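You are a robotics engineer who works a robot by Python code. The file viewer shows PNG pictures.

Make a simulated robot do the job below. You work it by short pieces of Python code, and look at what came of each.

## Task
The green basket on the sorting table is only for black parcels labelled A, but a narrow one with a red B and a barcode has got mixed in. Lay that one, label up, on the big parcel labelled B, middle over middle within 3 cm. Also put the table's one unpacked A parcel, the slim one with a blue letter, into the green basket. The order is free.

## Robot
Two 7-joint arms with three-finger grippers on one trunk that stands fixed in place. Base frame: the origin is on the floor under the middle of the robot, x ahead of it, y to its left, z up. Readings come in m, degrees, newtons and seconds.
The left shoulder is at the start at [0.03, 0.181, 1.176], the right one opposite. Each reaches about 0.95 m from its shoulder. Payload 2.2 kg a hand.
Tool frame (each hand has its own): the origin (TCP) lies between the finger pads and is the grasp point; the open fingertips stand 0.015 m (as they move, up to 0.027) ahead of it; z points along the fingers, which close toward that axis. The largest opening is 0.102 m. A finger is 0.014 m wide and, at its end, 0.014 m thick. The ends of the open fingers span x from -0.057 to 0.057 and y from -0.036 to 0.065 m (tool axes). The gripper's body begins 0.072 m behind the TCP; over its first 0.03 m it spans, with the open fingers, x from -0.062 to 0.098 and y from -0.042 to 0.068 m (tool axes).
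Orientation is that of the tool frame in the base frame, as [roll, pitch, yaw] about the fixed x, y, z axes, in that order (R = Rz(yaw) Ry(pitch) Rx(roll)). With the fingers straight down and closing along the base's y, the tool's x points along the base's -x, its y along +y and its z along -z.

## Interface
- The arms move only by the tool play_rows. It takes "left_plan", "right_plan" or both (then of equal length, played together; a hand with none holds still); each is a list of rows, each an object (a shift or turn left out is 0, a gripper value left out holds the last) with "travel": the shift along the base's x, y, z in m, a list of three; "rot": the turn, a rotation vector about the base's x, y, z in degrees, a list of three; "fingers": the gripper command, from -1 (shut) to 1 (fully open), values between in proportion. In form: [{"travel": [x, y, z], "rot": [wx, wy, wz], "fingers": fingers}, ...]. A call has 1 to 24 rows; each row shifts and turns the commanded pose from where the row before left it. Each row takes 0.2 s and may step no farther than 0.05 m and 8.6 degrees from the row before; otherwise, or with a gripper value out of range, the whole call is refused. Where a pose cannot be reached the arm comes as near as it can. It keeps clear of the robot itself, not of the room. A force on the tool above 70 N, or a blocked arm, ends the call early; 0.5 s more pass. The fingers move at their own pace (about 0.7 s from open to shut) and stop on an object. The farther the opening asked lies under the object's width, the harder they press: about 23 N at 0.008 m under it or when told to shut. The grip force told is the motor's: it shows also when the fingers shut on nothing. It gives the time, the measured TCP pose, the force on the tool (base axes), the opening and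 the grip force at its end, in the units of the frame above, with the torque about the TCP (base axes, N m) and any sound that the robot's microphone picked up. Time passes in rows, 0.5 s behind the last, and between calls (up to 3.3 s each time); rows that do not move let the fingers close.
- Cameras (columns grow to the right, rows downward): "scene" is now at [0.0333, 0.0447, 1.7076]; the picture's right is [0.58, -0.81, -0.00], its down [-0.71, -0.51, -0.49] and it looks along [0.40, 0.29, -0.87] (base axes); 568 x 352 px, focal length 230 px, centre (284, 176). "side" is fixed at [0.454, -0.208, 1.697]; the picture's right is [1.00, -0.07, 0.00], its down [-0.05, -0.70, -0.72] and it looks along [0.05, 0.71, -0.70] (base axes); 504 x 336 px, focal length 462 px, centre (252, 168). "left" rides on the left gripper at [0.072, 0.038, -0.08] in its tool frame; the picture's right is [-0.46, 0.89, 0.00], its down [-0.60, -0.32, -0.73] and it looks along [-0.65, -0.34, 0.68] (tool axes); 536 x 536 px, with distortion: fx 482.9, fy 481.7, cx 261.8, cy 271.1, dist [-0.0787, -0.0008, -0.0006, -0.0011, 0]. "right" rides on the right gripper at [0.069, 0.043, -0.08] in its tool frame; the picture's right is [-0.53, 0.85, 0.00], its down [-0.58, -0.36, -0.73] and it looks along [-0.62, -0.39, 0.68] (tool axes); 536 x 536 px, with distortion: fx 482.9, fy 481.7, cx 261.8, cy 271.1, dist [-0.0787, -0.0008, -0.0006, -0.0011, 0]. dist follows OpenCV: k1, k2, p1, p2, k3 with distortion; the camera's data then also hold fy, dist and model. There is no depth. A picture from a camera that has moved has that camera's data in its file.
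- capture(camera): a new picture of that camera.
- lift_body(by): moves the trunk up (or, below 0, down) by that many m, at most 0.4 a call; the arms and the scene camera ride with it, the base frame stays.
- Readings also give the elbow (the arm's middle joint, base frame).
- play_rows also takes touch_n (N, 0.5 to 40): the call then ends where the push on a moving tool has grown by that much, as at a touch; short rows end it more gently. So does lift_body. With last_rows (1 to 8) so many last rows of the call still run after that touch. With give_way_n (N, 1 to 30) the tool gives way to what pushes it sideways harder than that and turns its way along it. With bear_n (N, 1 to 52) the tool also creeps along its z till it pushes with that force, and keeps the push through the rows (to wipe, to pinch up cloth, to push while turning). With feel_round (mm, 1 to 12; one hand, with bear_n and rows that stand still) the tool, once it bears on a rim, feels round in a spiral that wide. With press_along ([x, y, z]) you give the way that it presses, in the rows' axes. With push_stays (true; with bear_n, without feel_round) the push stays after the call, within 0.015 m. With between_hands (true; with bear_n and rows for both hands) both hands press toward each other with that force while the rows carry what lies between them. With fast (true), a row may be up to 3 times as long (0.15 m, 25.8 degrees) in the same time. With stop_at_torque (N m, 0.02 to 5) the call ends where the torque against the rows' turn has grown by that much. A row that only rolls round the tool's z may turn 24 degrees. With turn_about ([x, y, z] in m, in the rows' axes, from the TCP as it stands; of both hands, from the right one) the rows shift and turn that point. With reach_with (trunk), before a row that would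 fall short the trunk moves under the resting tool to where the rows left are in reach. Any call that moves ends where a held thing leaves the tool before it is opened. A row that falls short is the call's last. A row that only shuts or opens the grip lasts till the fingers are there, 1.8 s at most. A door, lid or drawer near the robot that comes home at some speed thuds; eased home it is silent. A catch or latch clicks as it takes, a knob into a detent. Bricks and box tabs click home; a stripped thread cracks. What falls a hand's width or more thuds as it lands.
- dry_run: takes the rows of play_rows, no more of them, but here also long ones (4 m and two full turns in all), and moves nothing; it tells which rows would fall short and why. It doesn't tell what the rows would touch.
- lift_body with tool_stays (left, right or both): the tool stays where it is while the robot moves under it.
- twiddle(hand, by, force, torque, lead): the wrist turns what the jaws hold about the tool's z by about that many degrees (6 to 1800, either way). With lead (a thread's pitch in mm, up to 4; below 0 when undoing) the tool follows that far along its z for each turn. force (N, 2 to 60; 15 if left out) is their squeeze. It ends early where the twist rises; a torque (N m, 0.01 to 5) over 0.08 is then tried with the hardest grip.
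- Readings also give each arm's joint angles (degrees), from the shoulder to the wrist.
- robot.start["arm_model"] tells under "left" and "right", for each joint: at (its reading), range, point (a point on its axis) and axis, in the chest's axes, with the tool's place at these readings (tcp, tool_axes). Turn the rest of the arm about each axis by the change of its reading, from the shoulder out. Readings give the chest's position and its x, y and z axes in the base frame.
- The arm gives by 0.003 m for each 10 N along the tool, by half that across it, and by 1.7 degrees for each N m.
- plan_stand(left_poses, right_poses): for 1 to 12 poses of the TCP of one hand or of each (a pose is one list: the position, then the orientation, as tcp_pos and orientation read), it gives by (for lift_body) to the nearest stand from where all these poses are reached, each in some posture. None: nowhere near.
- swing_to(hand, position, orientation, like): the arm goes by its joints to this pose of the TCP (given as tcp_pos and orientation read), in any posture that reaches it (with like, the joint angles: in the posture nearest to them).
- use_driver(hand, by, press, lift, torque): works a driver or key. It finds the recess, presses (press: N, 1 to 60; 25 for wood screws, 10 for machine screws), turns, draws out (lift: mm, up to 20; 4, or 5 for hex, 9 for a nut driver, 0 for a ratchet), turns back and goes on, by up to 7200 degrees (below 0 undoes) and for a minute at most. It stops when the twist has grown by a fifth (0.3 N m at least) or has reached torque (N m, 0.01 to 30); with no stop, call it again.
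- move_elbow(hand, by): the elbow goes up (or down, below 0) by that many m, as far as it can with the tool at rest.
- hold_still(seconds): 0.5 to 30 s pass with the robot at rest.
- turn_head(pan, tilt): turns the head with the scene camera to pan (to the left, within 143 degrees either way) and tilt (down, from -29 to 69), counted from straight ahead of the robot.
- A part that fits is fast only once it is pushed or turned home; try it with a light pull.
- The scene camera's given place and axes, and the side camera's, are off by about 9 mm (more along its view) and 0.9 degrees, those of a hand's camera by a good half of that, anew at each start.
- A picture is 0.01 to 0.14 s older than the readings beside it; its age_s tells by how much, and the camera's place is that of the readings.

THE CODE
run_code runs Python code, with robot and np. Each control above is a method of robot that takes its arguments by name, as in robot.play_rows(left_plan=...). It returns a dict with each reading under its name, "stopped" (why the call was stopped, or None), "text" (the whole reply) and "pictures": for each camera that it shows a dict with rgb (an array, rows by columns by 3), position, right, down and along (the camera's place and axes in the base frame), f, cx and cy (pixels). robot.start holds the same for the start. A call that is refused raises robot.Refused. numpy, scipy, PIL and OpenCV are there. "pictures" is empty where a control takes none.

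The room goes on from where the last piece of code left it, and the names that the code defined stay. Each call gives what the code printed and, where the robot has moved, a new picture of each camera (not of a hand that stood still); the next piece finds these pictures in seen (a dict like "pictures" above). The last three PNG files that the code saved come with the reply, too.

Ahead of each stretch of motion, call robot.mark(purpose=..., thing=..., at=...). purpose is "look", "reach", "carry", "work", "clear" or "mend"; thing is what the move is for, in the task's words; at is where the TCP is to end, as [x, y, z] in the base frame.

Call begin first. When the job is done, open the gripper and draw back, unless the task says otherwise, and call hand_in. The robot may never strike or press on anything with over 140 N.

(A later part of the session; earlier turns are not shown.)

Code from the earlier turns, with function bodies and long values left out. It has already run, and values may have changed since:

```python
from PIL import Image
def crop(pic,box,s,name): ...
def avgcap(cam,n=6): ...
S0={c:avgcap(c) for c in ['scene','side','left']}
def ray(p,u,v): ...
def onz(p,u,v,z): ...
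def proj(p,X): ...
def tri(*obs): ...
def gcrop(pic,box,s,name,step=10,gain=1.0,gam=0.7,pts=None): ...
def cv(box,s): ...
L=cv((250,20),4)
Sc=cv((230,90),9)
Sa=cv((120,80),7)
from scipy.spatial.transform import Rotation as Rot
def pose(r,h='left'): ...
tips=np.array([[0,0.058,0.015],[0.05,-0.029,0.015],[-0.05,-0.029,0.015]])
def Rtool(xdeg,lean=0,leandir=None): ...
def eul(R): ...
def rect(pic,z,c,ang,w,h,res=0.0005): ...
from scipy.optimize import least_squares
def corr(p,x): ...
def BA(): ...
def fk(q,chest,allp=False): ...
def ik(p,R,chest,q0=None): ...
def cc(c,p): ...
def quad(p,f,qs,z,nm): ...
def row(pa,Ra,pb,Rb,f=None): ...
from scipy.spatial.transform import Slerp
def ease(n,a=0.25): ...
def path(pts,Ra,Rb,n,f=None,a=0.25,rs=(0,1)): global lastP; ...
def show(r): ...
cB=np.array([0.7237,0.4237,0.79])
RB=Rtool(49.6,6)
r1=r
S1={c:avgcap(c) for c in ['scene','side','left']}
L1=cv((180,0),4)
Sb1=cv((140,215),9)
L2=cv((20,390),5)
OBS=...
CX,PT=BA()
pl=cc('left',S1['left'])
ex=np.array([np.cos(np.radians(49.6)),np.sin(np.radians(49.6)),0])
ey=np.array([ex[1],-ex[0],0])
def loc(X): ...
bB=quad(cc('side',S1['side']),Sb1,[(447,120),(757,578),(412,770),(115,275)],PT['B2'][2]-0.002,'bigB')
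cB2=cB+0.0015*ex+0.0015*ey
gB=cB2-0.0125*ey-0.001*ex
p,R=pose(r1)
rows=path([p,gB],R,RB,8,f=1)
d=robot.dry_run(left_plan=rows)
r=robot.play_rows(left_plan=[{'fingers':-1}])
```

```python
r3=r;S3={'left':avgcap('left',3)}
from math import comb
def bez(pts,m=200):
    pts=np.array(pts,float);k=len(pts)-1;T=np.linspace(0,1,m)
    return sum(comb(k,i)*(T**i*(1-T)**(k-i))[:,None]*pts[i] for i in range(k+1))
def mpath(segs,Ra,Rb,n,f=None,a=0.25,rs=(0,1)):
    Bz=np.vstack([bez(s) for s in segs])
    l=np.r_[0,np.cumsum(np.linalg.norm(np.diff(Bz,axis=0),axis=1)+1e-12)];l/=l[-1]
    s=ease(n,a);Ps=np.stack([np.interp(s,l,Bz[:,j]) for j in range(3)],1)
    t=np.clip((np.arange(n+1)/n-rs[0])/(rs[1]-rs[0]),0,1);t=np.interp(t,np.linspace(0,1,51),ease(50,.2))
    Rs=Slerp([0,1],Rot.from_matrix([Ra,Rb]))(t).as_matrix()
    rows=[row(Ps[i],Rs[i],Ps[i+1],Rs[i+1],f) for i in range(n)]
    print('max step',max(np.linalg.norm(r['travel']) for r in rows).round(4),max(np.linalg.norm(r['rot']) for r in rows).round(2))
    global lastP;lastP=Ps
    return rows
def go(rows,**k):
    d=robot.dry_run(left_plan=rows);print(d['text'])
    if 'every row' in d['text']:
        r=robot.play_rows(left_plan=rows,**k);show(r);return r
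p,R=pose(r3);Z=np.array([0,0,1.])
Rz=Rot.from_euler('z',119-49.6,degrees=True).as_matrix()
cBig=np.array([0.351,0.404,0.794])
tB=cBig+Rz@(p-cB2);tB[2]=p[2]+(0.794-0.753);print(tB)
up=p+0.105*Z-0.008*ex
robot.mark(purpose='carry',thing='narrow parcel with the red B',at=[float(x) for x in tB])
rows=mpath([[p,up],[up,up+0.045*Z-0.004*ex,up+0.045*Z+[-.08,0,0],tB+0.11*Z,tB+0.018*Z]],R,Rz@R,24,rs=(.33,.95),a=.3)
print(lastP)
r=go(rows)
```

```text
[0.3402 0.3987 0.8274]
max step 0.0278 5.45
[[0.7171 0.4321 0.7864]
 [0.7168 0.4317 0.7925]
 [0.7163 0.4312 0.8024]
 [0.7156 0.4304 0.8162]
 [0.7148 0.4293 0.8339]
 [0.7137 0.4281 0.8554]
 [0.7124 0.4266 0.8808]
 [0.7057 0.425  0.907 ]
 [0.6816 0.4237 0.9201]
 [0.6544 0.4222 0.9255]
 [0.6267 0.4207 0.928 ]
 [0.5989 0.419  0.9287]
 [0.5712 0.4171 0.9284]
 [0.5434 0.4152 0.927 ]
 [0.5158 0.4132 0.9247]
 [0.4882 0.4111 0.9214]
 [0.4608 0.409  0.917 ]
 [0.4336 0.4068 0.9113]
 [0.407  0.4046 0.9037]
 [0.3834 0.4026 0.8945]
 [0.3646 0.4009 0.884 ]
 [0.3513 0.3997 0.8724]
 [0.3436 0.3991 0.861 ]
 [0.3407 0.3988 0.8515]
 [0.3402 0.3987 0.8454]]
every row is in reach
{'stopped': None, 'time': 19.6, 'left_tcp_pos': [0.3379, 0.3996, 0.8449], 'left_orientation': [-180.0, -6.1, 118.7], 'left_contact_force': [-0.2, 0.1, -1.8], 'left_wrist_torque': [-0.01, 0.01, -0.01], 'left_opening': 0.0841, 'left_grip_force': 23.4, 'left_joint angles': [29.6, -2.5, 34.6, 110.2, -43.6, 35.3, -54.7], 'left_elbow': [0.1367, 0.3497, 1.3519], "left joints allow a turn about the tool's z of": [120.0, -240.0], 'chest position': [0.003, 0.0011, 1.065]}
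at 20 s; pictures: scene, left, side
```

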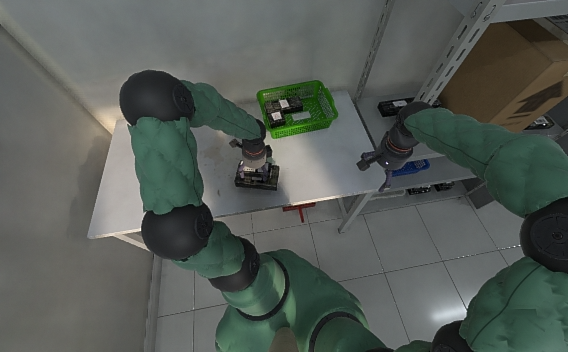

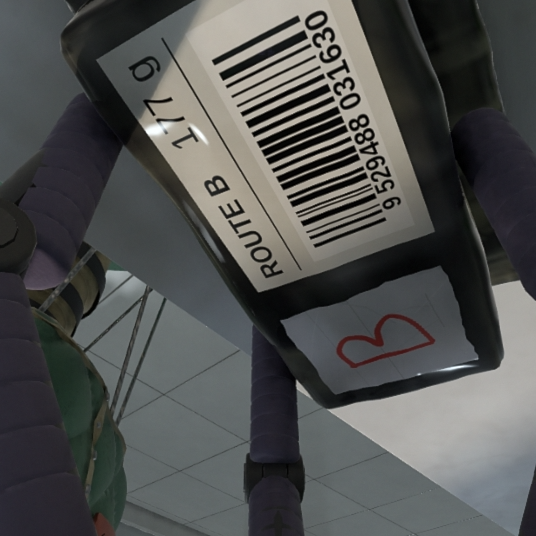

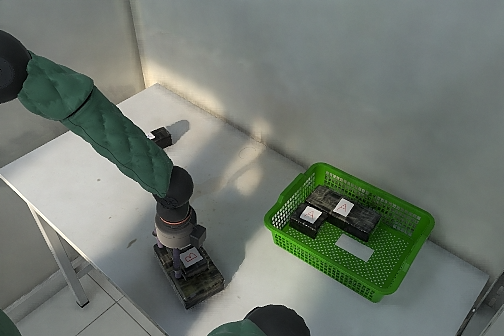

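```python
r4=r;p,R=pose(r4)
S4={c:avgcap(c,4) for c in ['scene','side']}
t=tB-0.006*Z
rows=[row(p,R,np.r_[t[:2],p[2]-0.005],R)]+[{'travel':[0,0,float((t[2]-p[2]+0.005)/6)]} for i in range(6)]
r=robot.play_rows(left_plan=rows,touch_n=2.5);show(r);print(r['text'][:300])
```

```text
{'stopped': "stopped in row 7 (left hand): the force on the tool changed by as much as was asked; the commanded pose now lies on the row's line, as far along as the tool got", 'time': 21.6, 'left_tcp_pos': [0.3421, 0.3986, 0.828], 'left_orientation': [-179.9, -6.1, 118.7], 'left_contact_force': [0.6, 0.1, -1.2], 'left_wrist_torque': [-0.05, 0.03, 0.03], 'left_opening': 0.0841, 'left_grip_force': 22.1, 'left_joint angles': [30.0, -0.4, 36.1, 108.5, -45.7, 33.7, -52.5], 'left_elbow': [0.1518, 0.354, 1.3381], "left joints allow a turn about the tool's z of": [120.0, -240.0], 'chest position': [0.003, 0.0011, 1.0649]}
time: 21.6
left_tcp_pos: [0.3421, 0.3986, 0.828]
left_orientation: [-179.9, -6.1, 118.7]
left_contact_force: [0.6, 0.1, -1.2]
left_wrist_torque: [-0.05, 0.03, 0.03]
left_opening: 0.0841
left_grip_force: 22.1
left_joint angles: [30.0, -0.4, 36.1, 108.5, -45.7, 33.7, -52.5]
left_elbow: [0.1518, 0.354,
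at 22 s; pictures: scene, left, side
```

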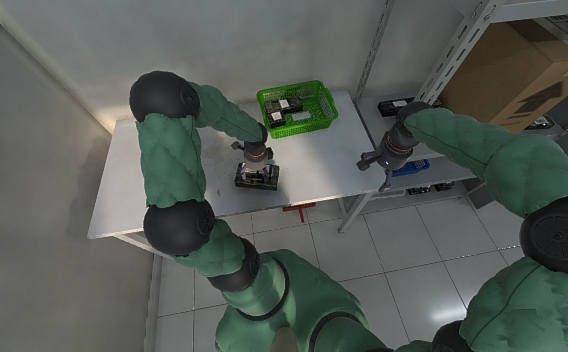

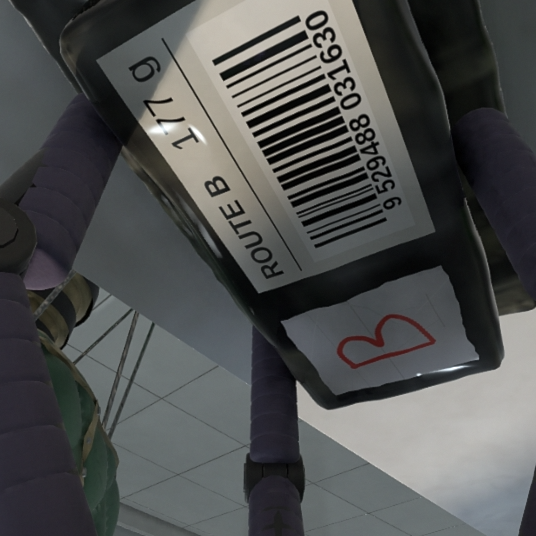

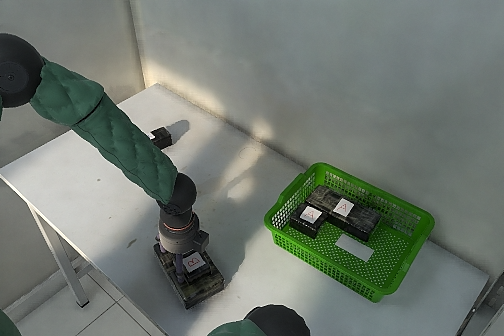

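```python
r5=r
Sc3=cv((140,120),18)
ob=[('side',S0['side'],Sa(*q),s) for q,s in [((73,420),(-1,1,1)),((305,324),(1,1,1)),((360,383),(1,-1,1)),((141,556),(-1,-1,0)),((368,453),(1,-1,0))]]
ob+=[('scene',S1['scene'],Sc3(*q),s) for q,s in [((345,268),(1,1,1)),((542,268),(1,-1,1)),((213,602),(-1,1,1)),((604,365),(1,-1,0)),((487,718),(-1,-1,0)),((298,718),(-1,1,0))]]
def boxpt(x,s):
    a=np.radians(x[2]);return np.array([x[0]+s[0]*x[3]/2*np.cos(a)-s[1]*x[4]/2*np.sin(a),x[1]+s[0]*x[3]/2*np.sin(a)+s[1]*x[4]/2*np.cos(a),x[6]+s[2]*x[5]])
for wz in (0,2000):
    s=least_squares(lambda x:np.r_[np.concatenate([proj(cc(c,p),boxpt(x,s))[0]-uv for c,p,uv,s in ob]),wz*(x[6]-.75)],[.22,.86,32,.11,.05,.04,.75]);print(s.x,s.fun.round(1))
xA=s.x
print('other labels',tri((cc('side',S0['side']),*Sa(200,396)),(cc('scene',S1['scene']),*Sc3(350,448))))
Image.fromarray(np.hstack([rect(cc(c,S4[c]),z,cB[:2],-40.4,0.42,0.40,0.0008) for c,z in (('side',.754),('side',.792),('side',.84))])).save('a.png')
ch=np.array(r5['chest position'])
for xd,ld in((212,32),(32,32)):
  for lean in(0,3,6): print(xd,lean,ik(np.array([xA[0],xA[1]-.01,.787]),Rtool(xd,lean,ld),ch,[70,60,10,30,0,80,-40 if xd>100 else 140]),ik(np.array([xA[0],xA[1]-.01,.88]),Rtool(xd,lean,ld),ch,[70,60,10,30,0,80,-40 if xd>100 else 140]))
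```

```text
[ 0.2287  0.8444 32.686   0.1084  0.0478  0.041   0.7545] [ 0.1  0.2 -0.2  0.  -0.3 -0.1  0.2  0.   0.2  0.2  0.3 -0.5 -0.2 -0.2
 -0.2  0.7  0.2  0.1 -0.1 -0.1 -0.2 -0.4  0. ]
[ 0.2285  0.8481 32.6388  0.1086  0.0473  0.0423  0.75  ] [ 0.4  0.2  0.   0.1 -0.2 -0.1  0.4  0.2  0.3  0.5  0.1 -0.4 -0.6 -0.1
 -0.4  0.7 -0.   0.3 -0.3  0.1 -0.2 -0.2  0.1]
other labels (array([0.2218, 0.8453, 0.7977]), [0.0006, 0.0006])
212 0 (array([ 72.6,  46.1,  15.4,  36. ,  -6.6,  63.4, -38.7]), np.float64(0.0)) (array([ 71.8,  39.2,  12.7,  38.8,  -6.5,  70.3, -38.6]), np.float64(0.0))
212 3 (array([ 73.3,  43. ,  17.6,  39. ,  -4.2,  59. , -40.3]), np.float64(0.0)) (array([ 72.5,  36.1,  14.6,  41.9,  -4.3,  66. , -39.9]), np.float64(0.0))
212 6 (array([ 74. ,  40.3,  19.6,  41.6,  -1.6,  54.8, -42.3]), np.float64(0.0)) (array([ 73.2,  33.4,  16.3,  44.7,  -1.9,  61.9, -41.6]), np.float64(0.0))
32 0 (array([ 72.6,  46.1,  15.4,  36. ,  -6.6,  63.4, 141.3]), np.float64(0.0)) (array([ 71.8,  39.2,  12.7,  38.8,  -6.5,  70.3, 141.4]), np.float64(0.0))
32 3 (array([ 73.3,  43. ,  17.6,  39. ,  -4.2,  59. , 139.7]), np.float64(0.0)) (array([ 72.5,  36.1,  14.6,  41.9,  -4.3,  66. , 140.1]), np.float64(0.0))
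32 6 (array([ 74. ,  40.3,  19.6,  41.6,  -1.6,  54.8, 137.7]), np.float64(0.0)) (array([ 73.2,  33.4,  16.3,  44.7,  -1.9,  61.9, 138.4]), np.float64(0.0))
at 22 s; pictures: a.png
```

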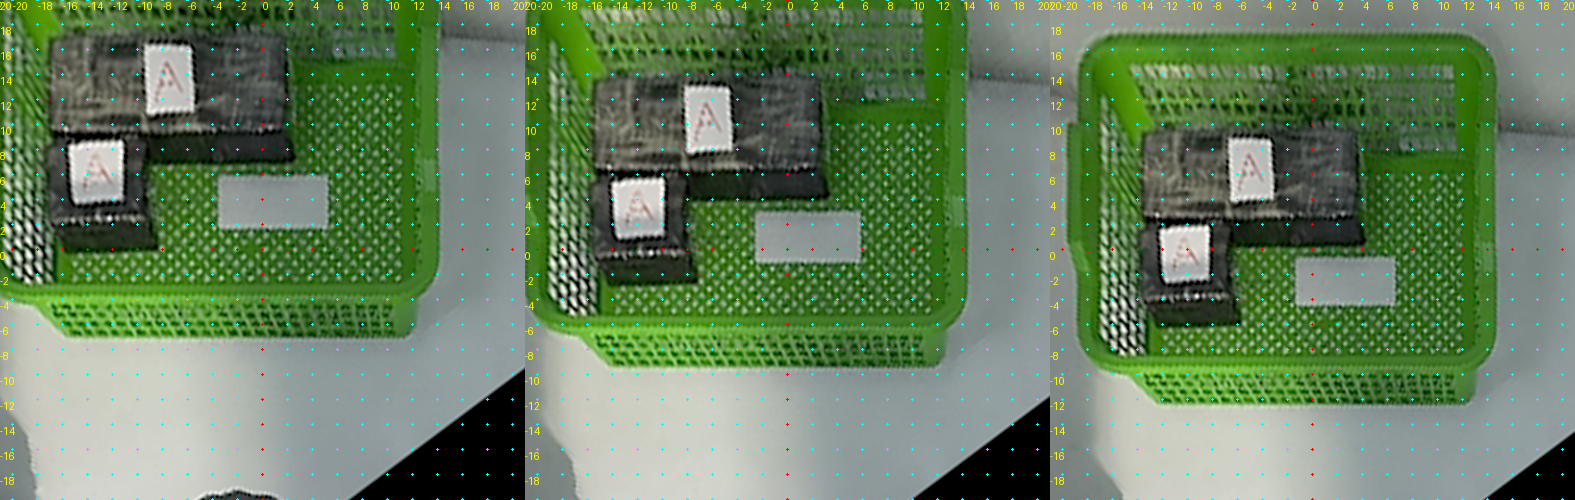

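```python
p,R=pose(r5)
cA=np.array([0.2285,0.847,0.793]);RA=Rtool(212.6,4.5,75);yA=Rtool(212.6)[:,1]
gA=cA-0.012*yA;gA[2]=0.788
up=p+0.055*Z
robot.mark(purpose='clear',thing='narrow parcel with the red B',at=[float(x) for x in up])
r=robot.play_rows(left_plan=[{'fingers':1},{'travel':[0,0,.01]},{'travel':[0,0,.02]},{'travel':[0,0,.025]}]);show(r)
if r['stopped'] is None and r['left_opening']>.097:
    p,R=pose(r)
    robot.mark(purpose='reach',thing='slim A parcel with the blue letter',at=[float(x) for x in gA])
    pre=gA-0.06*RA[:,2]
    rows=mpath([[p,p+0.05*Z,pre+0.09*Z,pre]],R,RA,18,f=1,rs=(.05,.95),a=.3)
    r=go(rows)
```

```text
{'stopped': None, 'time': 23.7, 'left_tcp_pos': [0.3417, 0.3971, 0.8818], 'left_orientation': [179.7, -6.1, 118.8], 'left_contact_force': [-0.3, -0.1, -0.8], 'left_wrist_torque': [-0.04, 0.02, 0.01], 'left_opening': 0.0999, 'left_grip_force': 0.0, 'left_joint angles': [27.5, -5.3, 31.2, 111.6, -39.4, 39.5, -58.0], 'left_elbow': [0.1164, 0.3398, 1.3695], "left joints allow a turn about the tool's z of": [110.0, -240.0], 'chest position': [0.0029, 0.001, 1.0649]}
max step 0.034 6.78
every row is in reach
{'stopped': None, 'time': 27.8, 'left_tcp_pos': [0.232, 0.8337, 0.8508], 'left_orientation': [177.1, 3.2, -147.3], 'left_contact_force': [0.1, 0.3, 0.9], 'left_wrist_torque': [0.02, 0.03, 0.0], 'left_opening': 0.0999, 'left_grip_force': 0.1, 'left_joint angles': [71.6, 37.0, 9.2, 53.4, -7.5, 57.1, -36.2], 'left_elbow': [0.1148, 0.5135, 1.216], "left joints allow a turn about the tool's z of": [130.0, -200.0], 'chest position': [0.003, 0.0027, 1.0653]}
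at 28 s; pictures: scene, left, side
```

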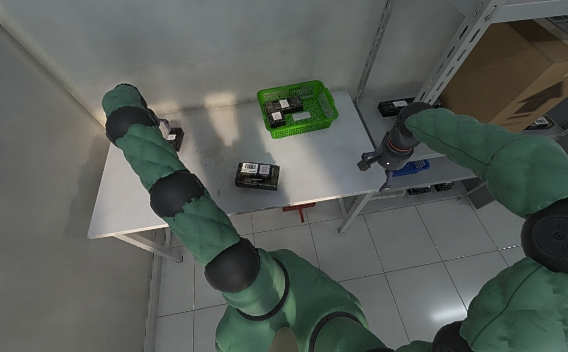

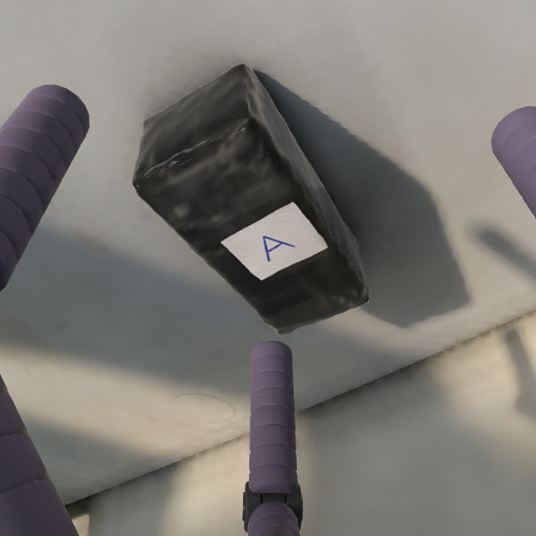

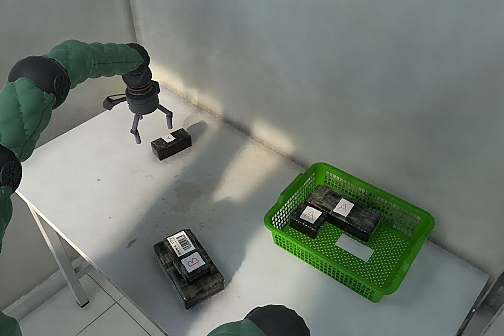

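```python
r6=r;print(r['text'][:1500]);print(lastP[:,2].min())
prev=seen['left']['rgb']
S6={c:avgcap(c,5) for c in ['scene','side','left']}
print(np.abs(prev.astype(float)-S6['left']['rgb'])[50:340,120:380].mean())
gcrop(S6['left'],(110,45,400,350),4,'a.png',20,gam=.6)
gcrop(S6['side'],(120,80,270,170),7,'b.png')
gcrop(S6['side'],(140,215,240,320),9,'c.png')
```

```text
time: 27.8
left_tcp_pos: [0.232, 0.8337, 0.8508]
left_orientation: [177.1, 3.2, -147.3]
left_contact_force: [0.1, 0.3, 0.9]
left_wrist_torque: [0.02, 0.03, 0.0]
left_opening: 0.0999
left_grip_force: 0.1
left_joint angles: [71.6, 37.0, 9.2, 53.4, -7.5, 57.1, -36.2]
left_elbow: [0.1148, 0.5135, 1.216]
right_tcp_pos: [0.4952, 0.0087, 0.9873]
right_orientation: [-180.0, -0.2, 179.9]
right_contact_force: [0.0, 0.5, 0.1]
right_wrist_torque: [-0.01, -0.02, 0.02]
right_opening: 0.0995
right_grip_force: 0.0
right_joint angles: [-26.2, 28.5, 10.1, 94.2, -21.2, 58.1, 39.2]
right_elbow: [0.242, -0.1844, 1.3721]
left joints allow a turn about the tool's z of: [130.0, -200.0]
trunk travel left (down, up): [-0.15, 0.39]
chest position: [0.003, 0.0027, 1.0653]
chest axes: [[1.0, 0.0, -0.0023], [0.0, 1.0, -0.0026], [0.0023, 0.0026, 1.0]]
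head pan, tilt: [35.7, 60.5]
0.8478150400239877
4.191631299734748
at 28 s; pictures: a.png, b.png, c.png
```

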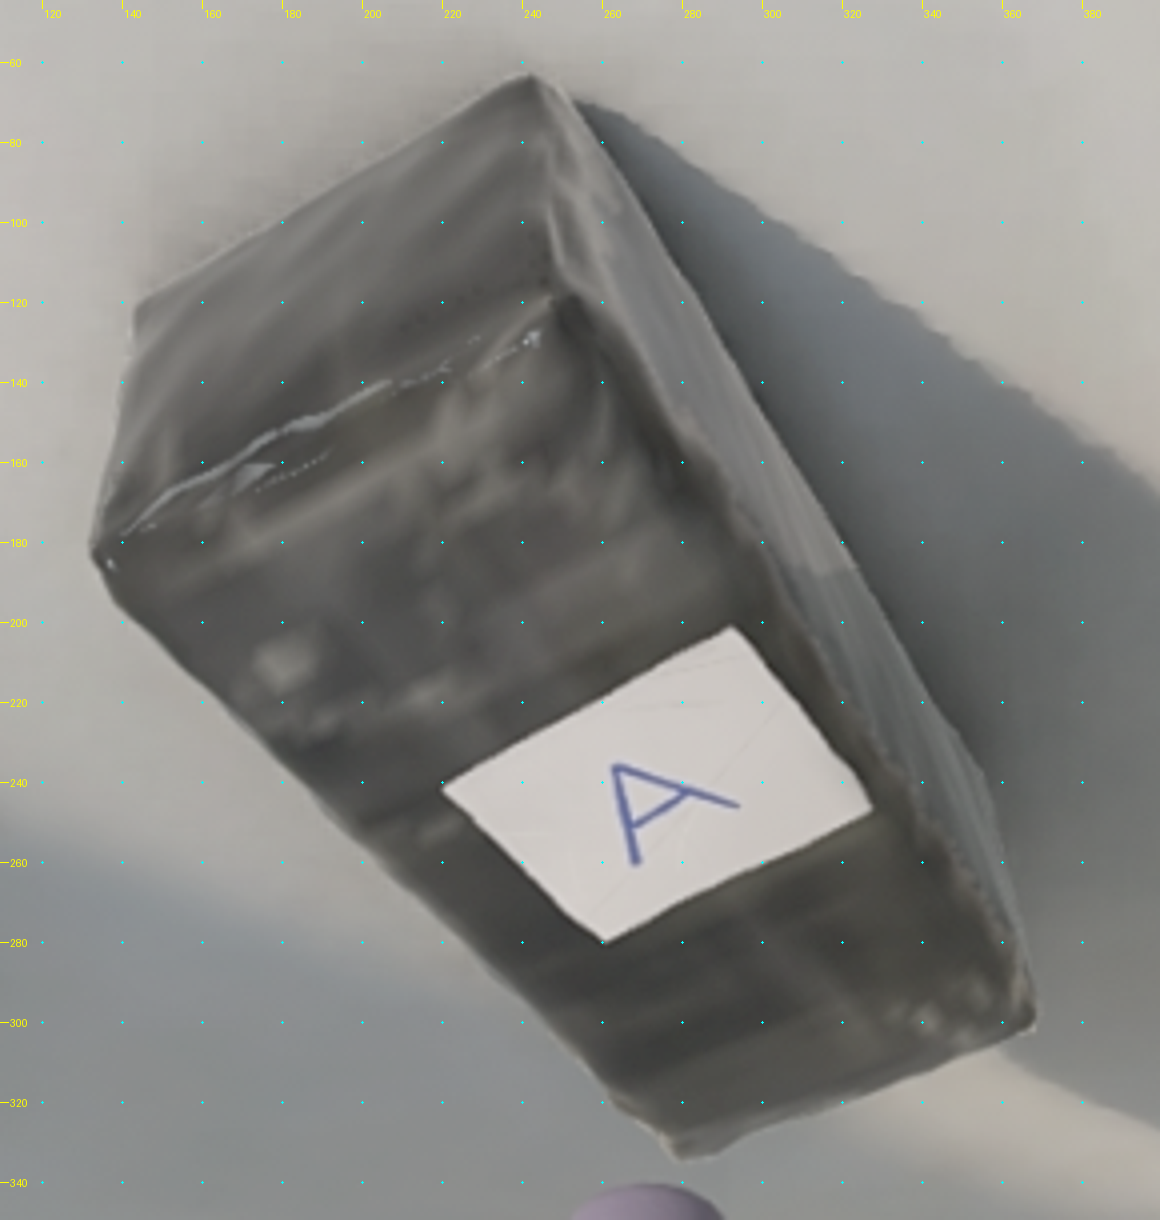

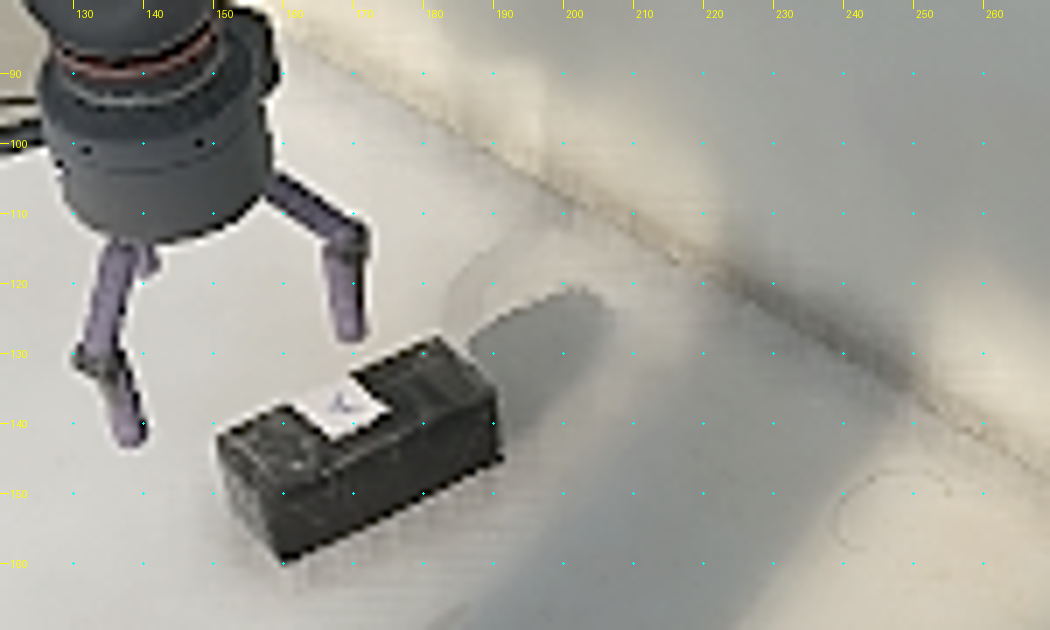

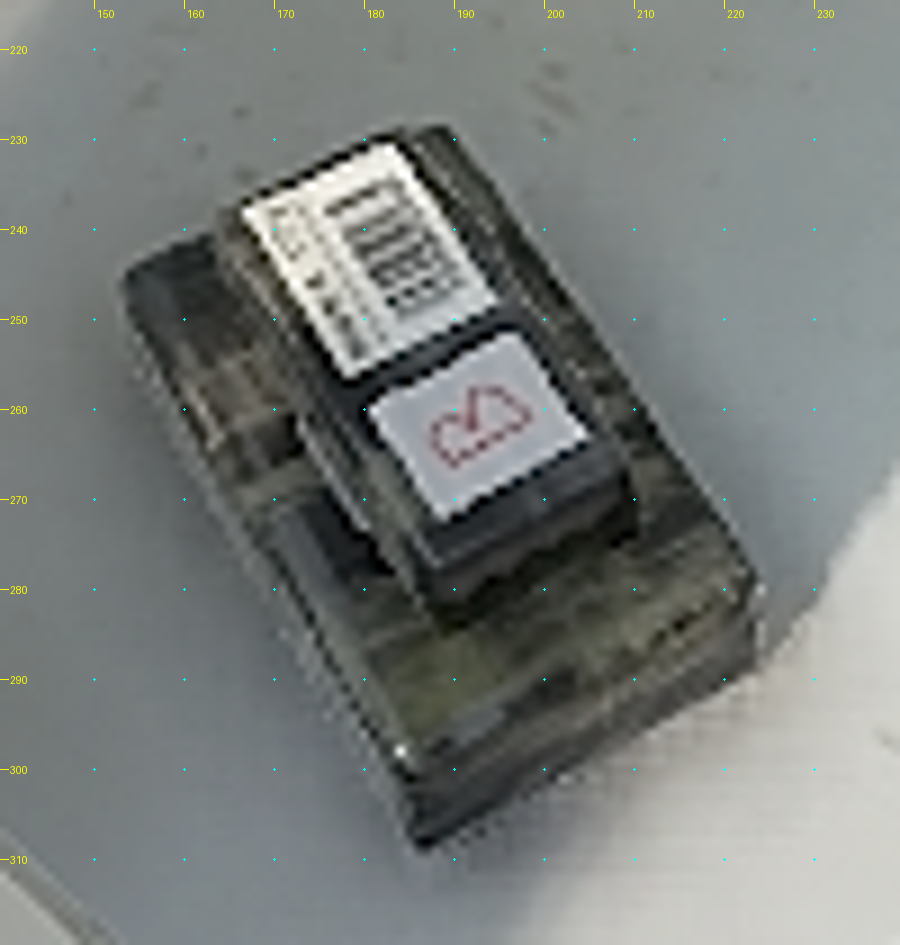

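```python
L6=cv((110,45),4)
ob=[('side',S6['side'],Sa(*q),s,.5) for q,s in [((215,435),(-1,1,1)),((437,334),(1,1,1)),((498,390),(1,-1,1)),((285,566),(-1,-1,0)),((505,460),(1,-1,0))]]
ob+=[('left',S6['left'],L6(*q),s,2.5) for q,s in [((78,556),(-1,-1,1)),((560,300),(-1,1,1)),((1042,1030),(1,1,1)),((680,1168),(1,-1,1)),((132,303),(-1,-1,0)),((540,62),(-1,1,0))]]
s=least_squares(lambda x:np.concatenate([(proj(cc(c,p),boxpt(x,s))[0]-uv)/w for c,p,uv,s,w in ob]),xA);print(s.x,s.fun.round(1));xA2=s.x
for a,b in [((441,790),(335,441)),((733,625),(293,403)),((874,808),(348,377)),((607,943),(393,411))]:
    print(tri((cc('left',S6['left']),*L6(*a)),(cc('side',S6['side']),*Sa(*b))))
print(proj(cc('side',S6['side']),pose(r6)[0]+tips@pose(r6)[1].T),Sa(131,440),Sa(350,335))
quad(cc('side',S6['side']),Sb1,[(405,120),(628,450),(425,570),(215,215)],.829,'nB on top')
```

```text
[ 0.2872  0.8395 34.2342  0.11    0.0473  0.041   0.7506] [-0.3 -0.2  0.4 -0.7 -0.1 -0.5 -0.2  0.3  0.2  0.   0.3  0.3  0.1 -0.2
 -0.3 -0.3 -0.3 -0.7 -0.2  0.  -0.2  0.2]
(array([0.2798, 0.8198, 0.7934]), [0.0006, 0.0006])
(array([0.2601, 0.8457, 0.7923]), [0.0001, 0.0001])
(array([0.2824, 0.8626, 0.7921]), [0.0008, 0.0008])
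(array([0.3028, 0.8379, 0.7929]), [0.0005, 0.0005])
[[139.9528 117.4324]
 [138.4219 141.7053]
 [169.5727 126.7282]] (138.21428571428572, 142.35714285714286) (169.5, 127.35714285714286)
nB on top [0.3511 0.4067 0.829 ] [0.1195 0.057  0.1217 0.0547] -61.5
at 28 s; pictures: none, as the robot has not moved
```

```python
p,R=pose(r6)
cA=np.array([xA2[0],xA2[1],0.792]);RA=Rtool(214.2,4.5,75);yA=Rtool(214.2)[:,1]
gA=cA-0.012*yA;gA[2]=0.787
robot.mark(purpose='reach',thing='slim A parcel with the blue letter',at=[float(x) for x in gA])
pre=gA+0.04*Z;print(gA)
r=go(mpath([[p,pre+0.02*Z,pre]],R,RA,5,f=1,a=.4))
```

```text
[0.2939 0.8296 0.787 ]
max step 0.0197 0.33
every row is in reach
{'stopped': None, 'time': 29.2, 'left_tcp_pos': [0.2965, 0.8301, 0.8266], 'left_orientation': [177.1, 3.4, -146.1], 'left_contact_force': [-0.2, 0.3, 0.3], 'left_wrist_torque': [-0.03, -0.02, -0.03], 'left_opening': 0.0999, 'left_grip_force': 0.0, 'left_joint angles': [66.4, 44.1, 7.4, 46.8, -9.8, 59.0, -29.4], 'left_elbow': [0.1504, 0.5176, 1.1815], "left joints allow a turn about the tool's z of": [140.0, -200.0], 'chest position': [0.0032, 0.0027, 1.0653]}
at 29 s; pictures: scene, left, side
```

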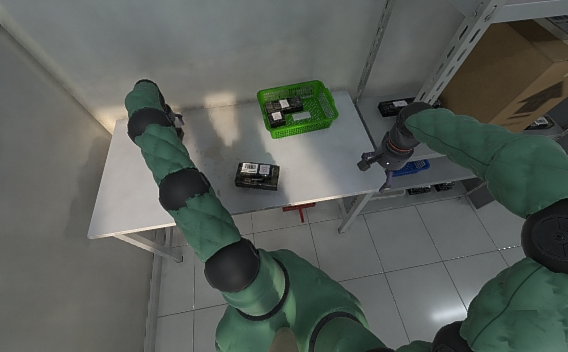

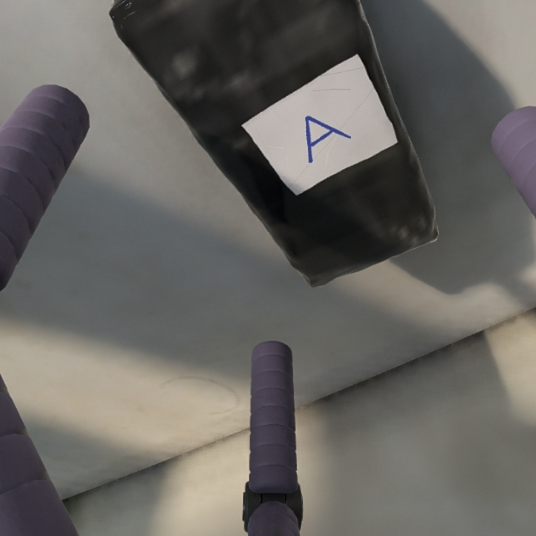

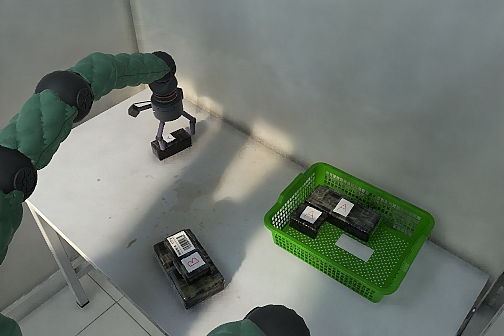

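```python
r7=r;p,R=pose(r7);pl=cc('left',seen['left'])
lab=np.array([onz(pl,*q,.7927) for q in [(242,125),(357,54),(398,142),(297,195)]])
ref=np.array([[0.2798,0.8198],[0.2601,0.8457],[0.2824,0.8626],[0.3028,0.8379]])
dl=(lab[:,:2]-ref).mean(0);print(lab,dl)
if np.linalg.norm(dl)<.004:
    r=go(path([p,gA+0.001*Z],R,R,5,f=1),touch_n=6)
    if r['stopped'] is None:
        r=robot.play_rows(left_plan=[{'fingers':-1}]);show(r)
```

```text
[[0.2799 0.8205 0.7927]
 [0.2591 0.8458 0.7927]
 [0.2821 0.8632 0.7927]
 [0.302  0.8384 0.7927]] [-0.0005  0.0005]
max step 0.0094 0.0
every row is in reach
{'stopped': None, 'time': 31.3, 'left_tcp_pos': [0.2921, 0.8292, 0.7856], 'left_orientation': [177.1, 3.4, -146.1], 'left_contact_force': [-0.5, 0.6, 0.0], 'left_wrist_torque': [-0.03, -0.02, -0.01], 'left_opening': 0.0999, 'left_grip_force': 0.1, 'left_joint angles': [67.2, 46.7, 8.6, 46.3, -9.7, 55.6, -29.6], 'left_elbow': [0.1504, 0.5207, 1.1581], "left joints allow a turn about the tool's z of": [140.0, -200.0], 'chest position': [0.0032, 0.0027, 1.0653]}
{'stopped': None, 'time': 32.6, 'left_tcp_pos': [0.2921, 0.829, 0.7859], 'left_orientation': [176.9, 3.3, -146.1], 'left_contact_force': [0.9, -0.2, 0.9], 'left_mean force': [0.19, -0.04, 0.36], 'left_wrist_torque': [-0.02, -0.1, 0.02], 'left_opening': 0.0719, 'left_grip_force': 23.0, 'left_joint angles': [67.1, 46.4, 8.8, 46.6, -10.1, 55.2, -29.3], 'left_elbow': [0.1502, 0.5224, 1.1596], "left joints allow a turn about the tool's z of": [140.0, -200.0], 'chest position': [0.0032, 0.0026, 1.0653]}
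at 33 s; pictures: scene, left, side
```

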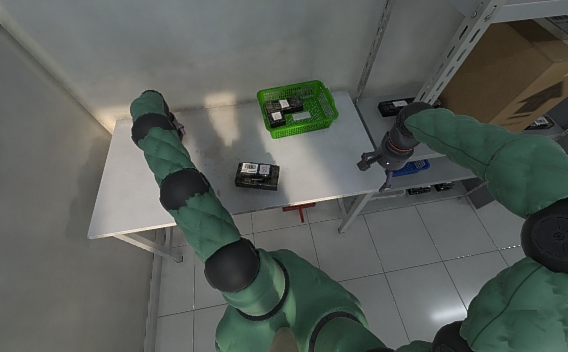

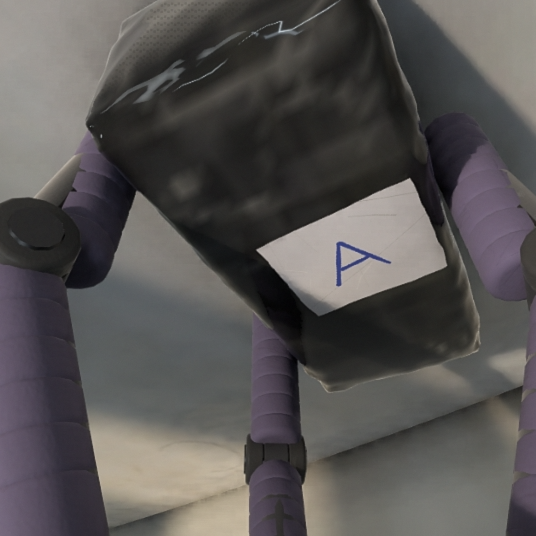

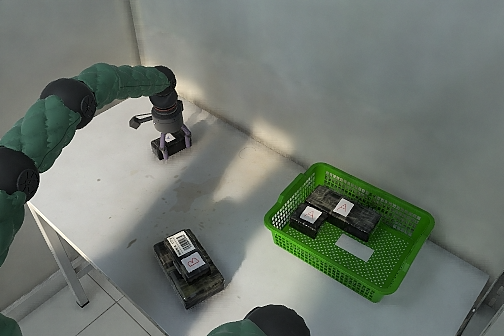

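```python
r8=r;p,R=pose(r8);held=seen['left']['rgb']
Rz=Rot.from_euler('z',139.6-214.0,degrees=True).as_matrix()
tA=cB-0.005*ey+0.002*ex+Rz@(p-cA);tA[2]=p[2]+0.003;print(tA)
robot.mark(purpose='carry',thing='slim A parcel with the blue letter',at=[float(x) for x in tA])
top=np.r_[tA[:2],0.90]
rows=mpath([[p,p+0.19*Z,top+0.06*Z-0.03*ey,top]],R,Rz@R,21,rs=(.12,.95),a=.3)
print(np.array([loc(q) for q in lastP]))
print(robot.dry_run(left_plan=rows+[{'travel':[0,0,-.12]}])['text'])
r=go(rows)
```

```text
[0.7124 0.4209 0.7889]
max step 0.04 4.99
[[ 0.0289 -0.5914  0.7859]
 [ 0.0289 -0.5909  0.7951]
 [ 0.0287 -0.5881  0.8103]
 [ 0.0281 -0.5797  0.8304]
 [ 0.027  -0.5628  0.8529]
 [ 0.0251 -0.5362  0.8747]
 [ 0.0227 -0.5011  0.8937]
 [ 0.0202 -0.4639  0.908 ]
 [ 0.0175 -0.4255  0.9187]
 [ 0.0149 -0.3864  0.9269]
 [ 0.0122 -0.3469  0.9328]
 [ 0.0095 -0.3073  0.937 ]
 [ 0.0069 -0.2674  0.9395]
 [ 0.0042 -0.2276  0.9405]
 [ 0.0016 -0.1877  0.94  ]
 [-0.001  -0.1478  0.9378]
 [-0.0036 -0.1081  0.9339]
 [-0.0058 -0.0741  0.9285]
 [-0.0074 -0.0467  0.922 ]
 [-0.0086 -0.0261  0.9147]
 [-0.0093 -0.0127  0.9069]
 [-0.0094 -0.0068  0.9   ]]
every row is in reach
every row is in reach
{'stopped': None, 'time': 38.1, 'left_tcp_pos': [0.715, 0.4205, 0.9022], 'left_orientation': [176.8, 3.6, 139.6], 'left_contact_force': [0.2, 0.6, -1.7], 'left_wrist_torque': [0.01, 0.02, -0.02], 'left_opening': 0.0719, 'left_grip_force': 22.7, 'left_joint angles': [16.8, 58.8, 2.9, 35.8, -18.6, 72.4, -53.9], 'left_elbow': [0.3597, 0.326, 1.1755], "left joints allow a turn about the tool's z of": [110.0, -220.0], 'chest position': [0.0038, 0.0015, 1.0645]}
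at 38 s; pictures: scene, left, side
```

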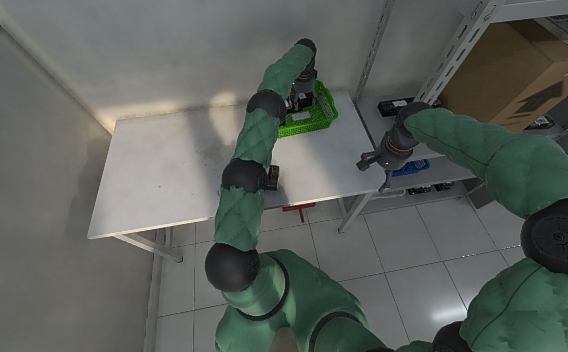

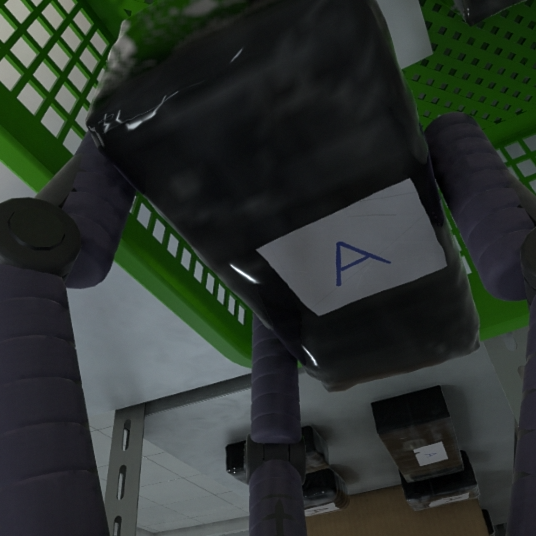

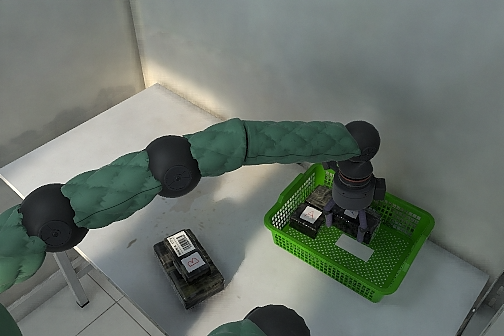

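```python
p,R=pose(r)
r=go(path([p,p-0.092*Z],R,R,6,a=.4))
if r['stopped'] is None:
    r=robot.play_rows(left_plan=[{'travel':[0,0,-0.004]}]*7,touch_n=2.5);show(r)
```

```text
max step 0.0216 0.0
every row is in reach
{'stopped': None, 'time': 39.8, 'left_tcp_pos': [0.7137, 0.4213, 0.8077], 'left_orientation': [176.8, 3.6, 139.6], 'left_contact_force': [-0.4, -0.1, -1.0], 'left_wrist_torque': [-0.01, -0.02, 0.0], 'left_opening': 0.0719, 'left_grip_force': 22.8, 'left_joint angles': [19.4, 63.9, 5.8, 35.4, -19.2, 64.3, -53.8], 'left_elbow': [0.3667, 0.3308, 1.1303], "left joints allow a turn about the tool's z of": [110.0, -230.0], 'chest position': [0.0039, 0.0015, 1.0645]}
{'stopped': "stopped in row 7 (left hand): the force on the tool changed by as much as was asked; the commanded pose now lies on the row's line, as far along as the tool got", 'time': 41.7, 'left_tcp_pos': [0.7137, 0.4198, 0.791], 'left_orientation': [176.9, 3.5, 139.6], 'left_contact_force': [-0.1, -0.7, -1.2], 'left_wrist_torque': [0.0, 0.02, -0.01], 'left_opening': 0.0719, 'left_grip_force': 22.7, 'left_joint angles': [19.9, 65.6, 5.9, 34.7, -19.2, 63.2, -53.9], 'left_elbow': [0.3678, 0.3292, 1.1197], "left joints allow a turn about the tool's z of": [110.0, -230.0], 'chest position': [0.0039, 0.0015, 1.0644]}
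at 42 s; pictures: scene, left, side
```

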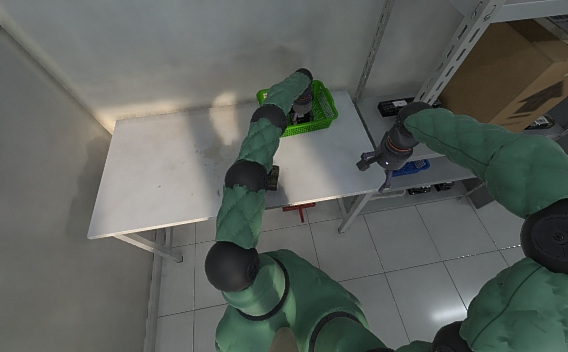

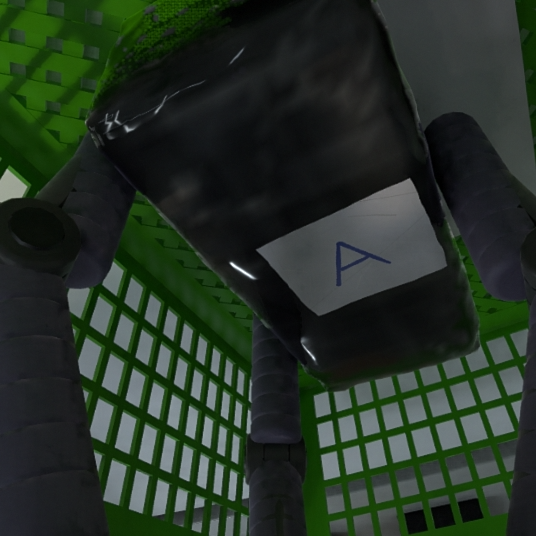

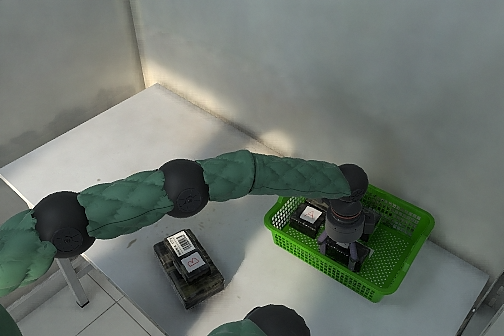

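```python
p,R=pose(r);up=p+0.085*Z;end=np.array([0.60,0.42,1.02])
robot.mark(purpose='clear',thing='slim A parcel with the blue letter',at=[float(x) for x in end])
rows=mpath([[p,up],[up,up+0.08*Z,end]],R,R,13,a=.35)
for q,rw in zip(lastP,rows):
    if q[2]>0.87: rw['fingers']=1
r=go([{'fingers':0.82}]+rows)
S9={c:avgcap(c,5) for c in ['scene','side']}
gcrop(S9['side'],(130,150,450,320),4,'a.png',50)
gcrop(S9['scene'],(220,65,350,205),7,'b.png',50)
Image.fromarray(np.vstack([np.hstack([rect(cc('side',S['side']),.792,cB[:2],-40.4,0.42,0.40,0.0008) for S in (S0,S9)]),np.hstack([rect(cc('side',S9['side']),z,cBig[:2],-61,0.21,0.20,0.0004) for z in (.792,.829)])])).save('c.png')
```

```text
max step 0.0285 0.0
every row is in reach
{'stopped': None, 'time': 45.4, 'left_tcp_pos': [0.5978, 0.4223, 1.0185], 'left_orientation': [176.9, 3.6, 139.6], 'left_contact_force': [-0.7, 0.3, -0.4], 'left_wrist_torque': [-0.01, -0.03, 0.03], 'left_opening': 0.1001, 'left_grip_force': 0.1, 'left_joint angles': [16.4, 25.3, 11.9, 65.8, -19.3, 67.3, -51.5], 'left_elbow': [0.2448, 0.3419, 1.3223], "left joints allow a turn about the tool's z of": [120.0, -220.0], 'chest position': [0.0031, 0.0023, 1.0666]}
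at 45 s; pictures: scene, left, side, a.png, b.png, c.png
```

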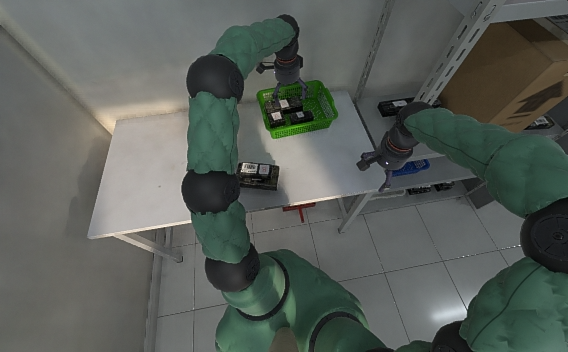

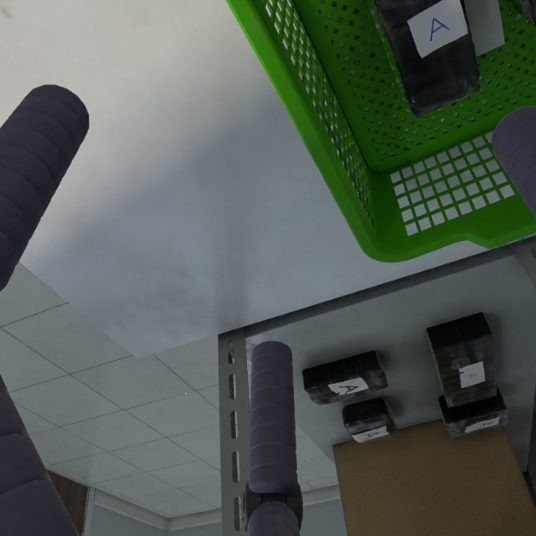

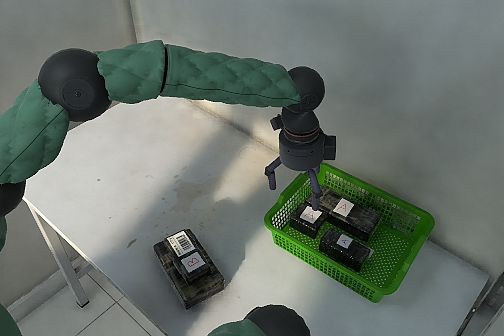

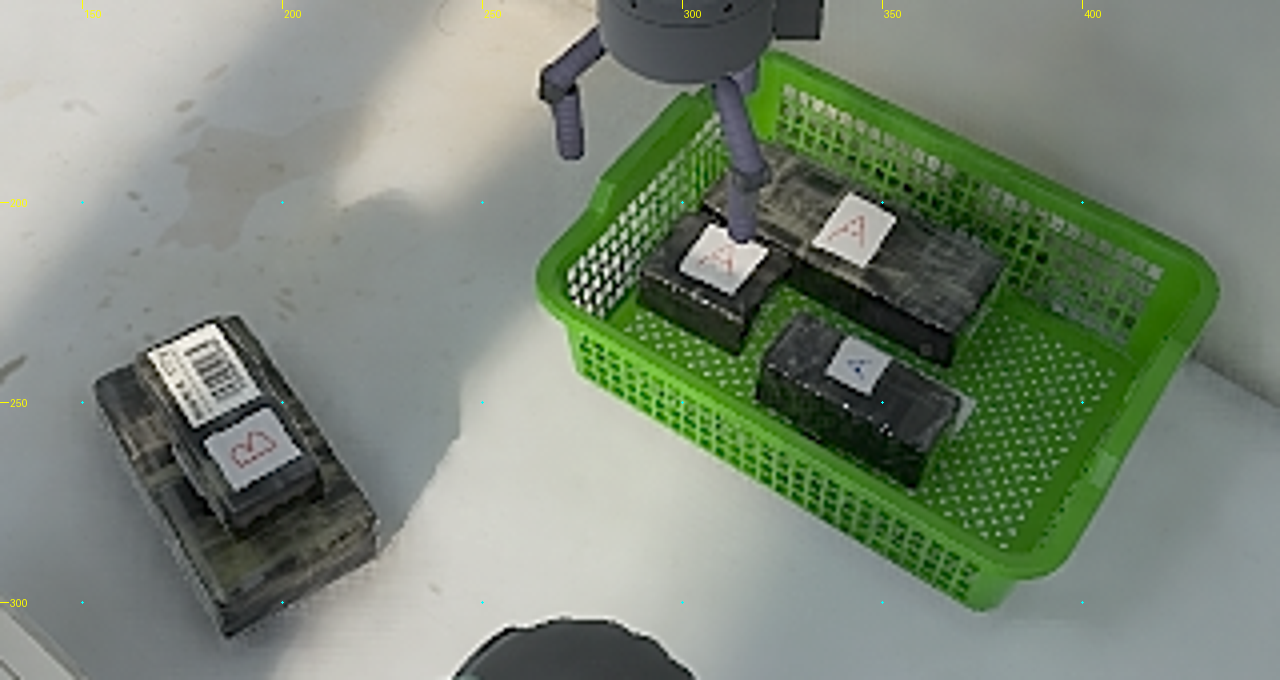

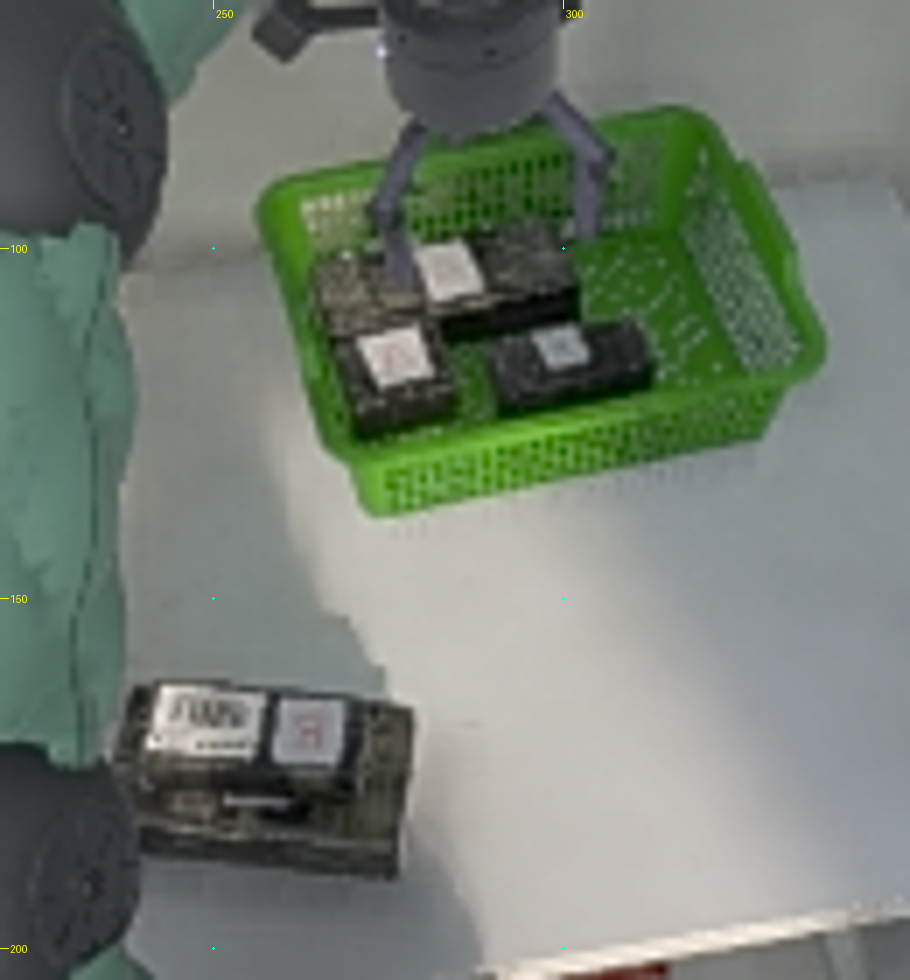

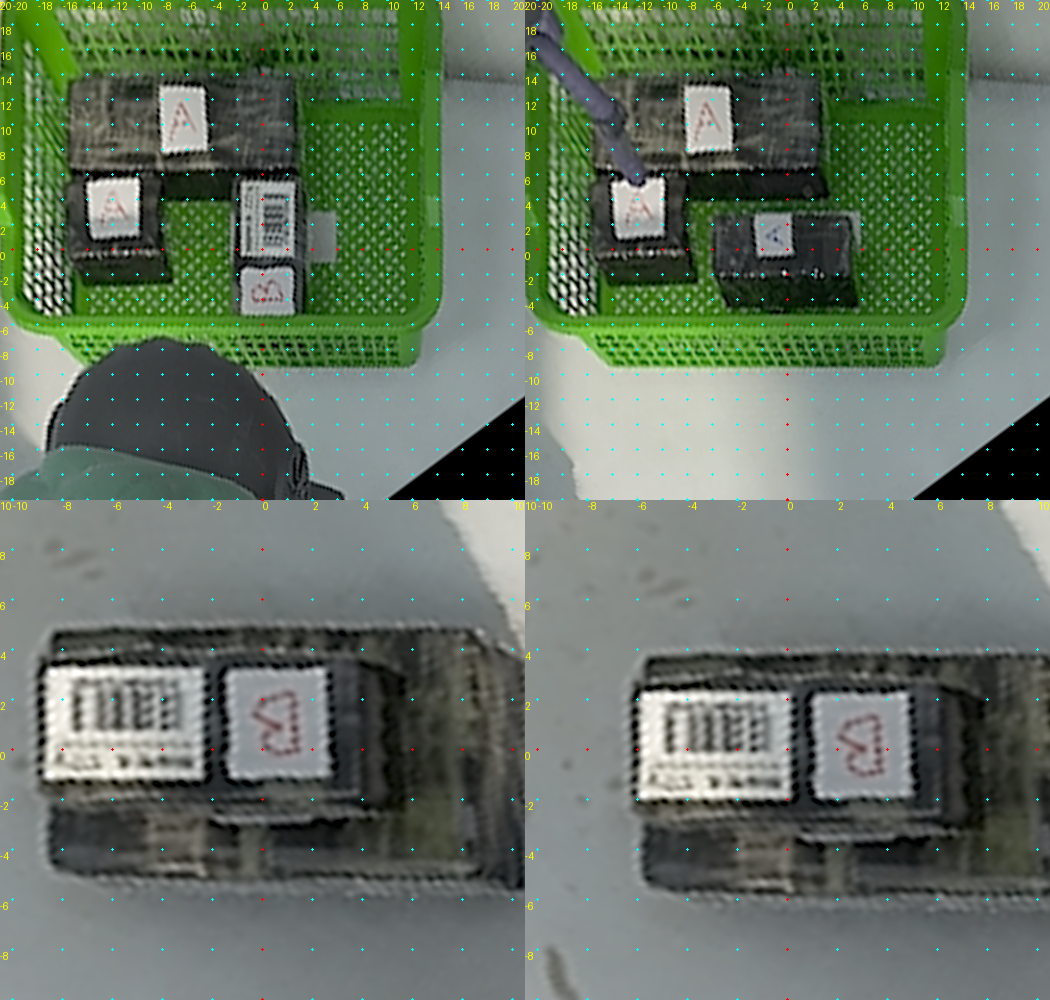

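Request:
hand_in()

```text
Handed in.
```

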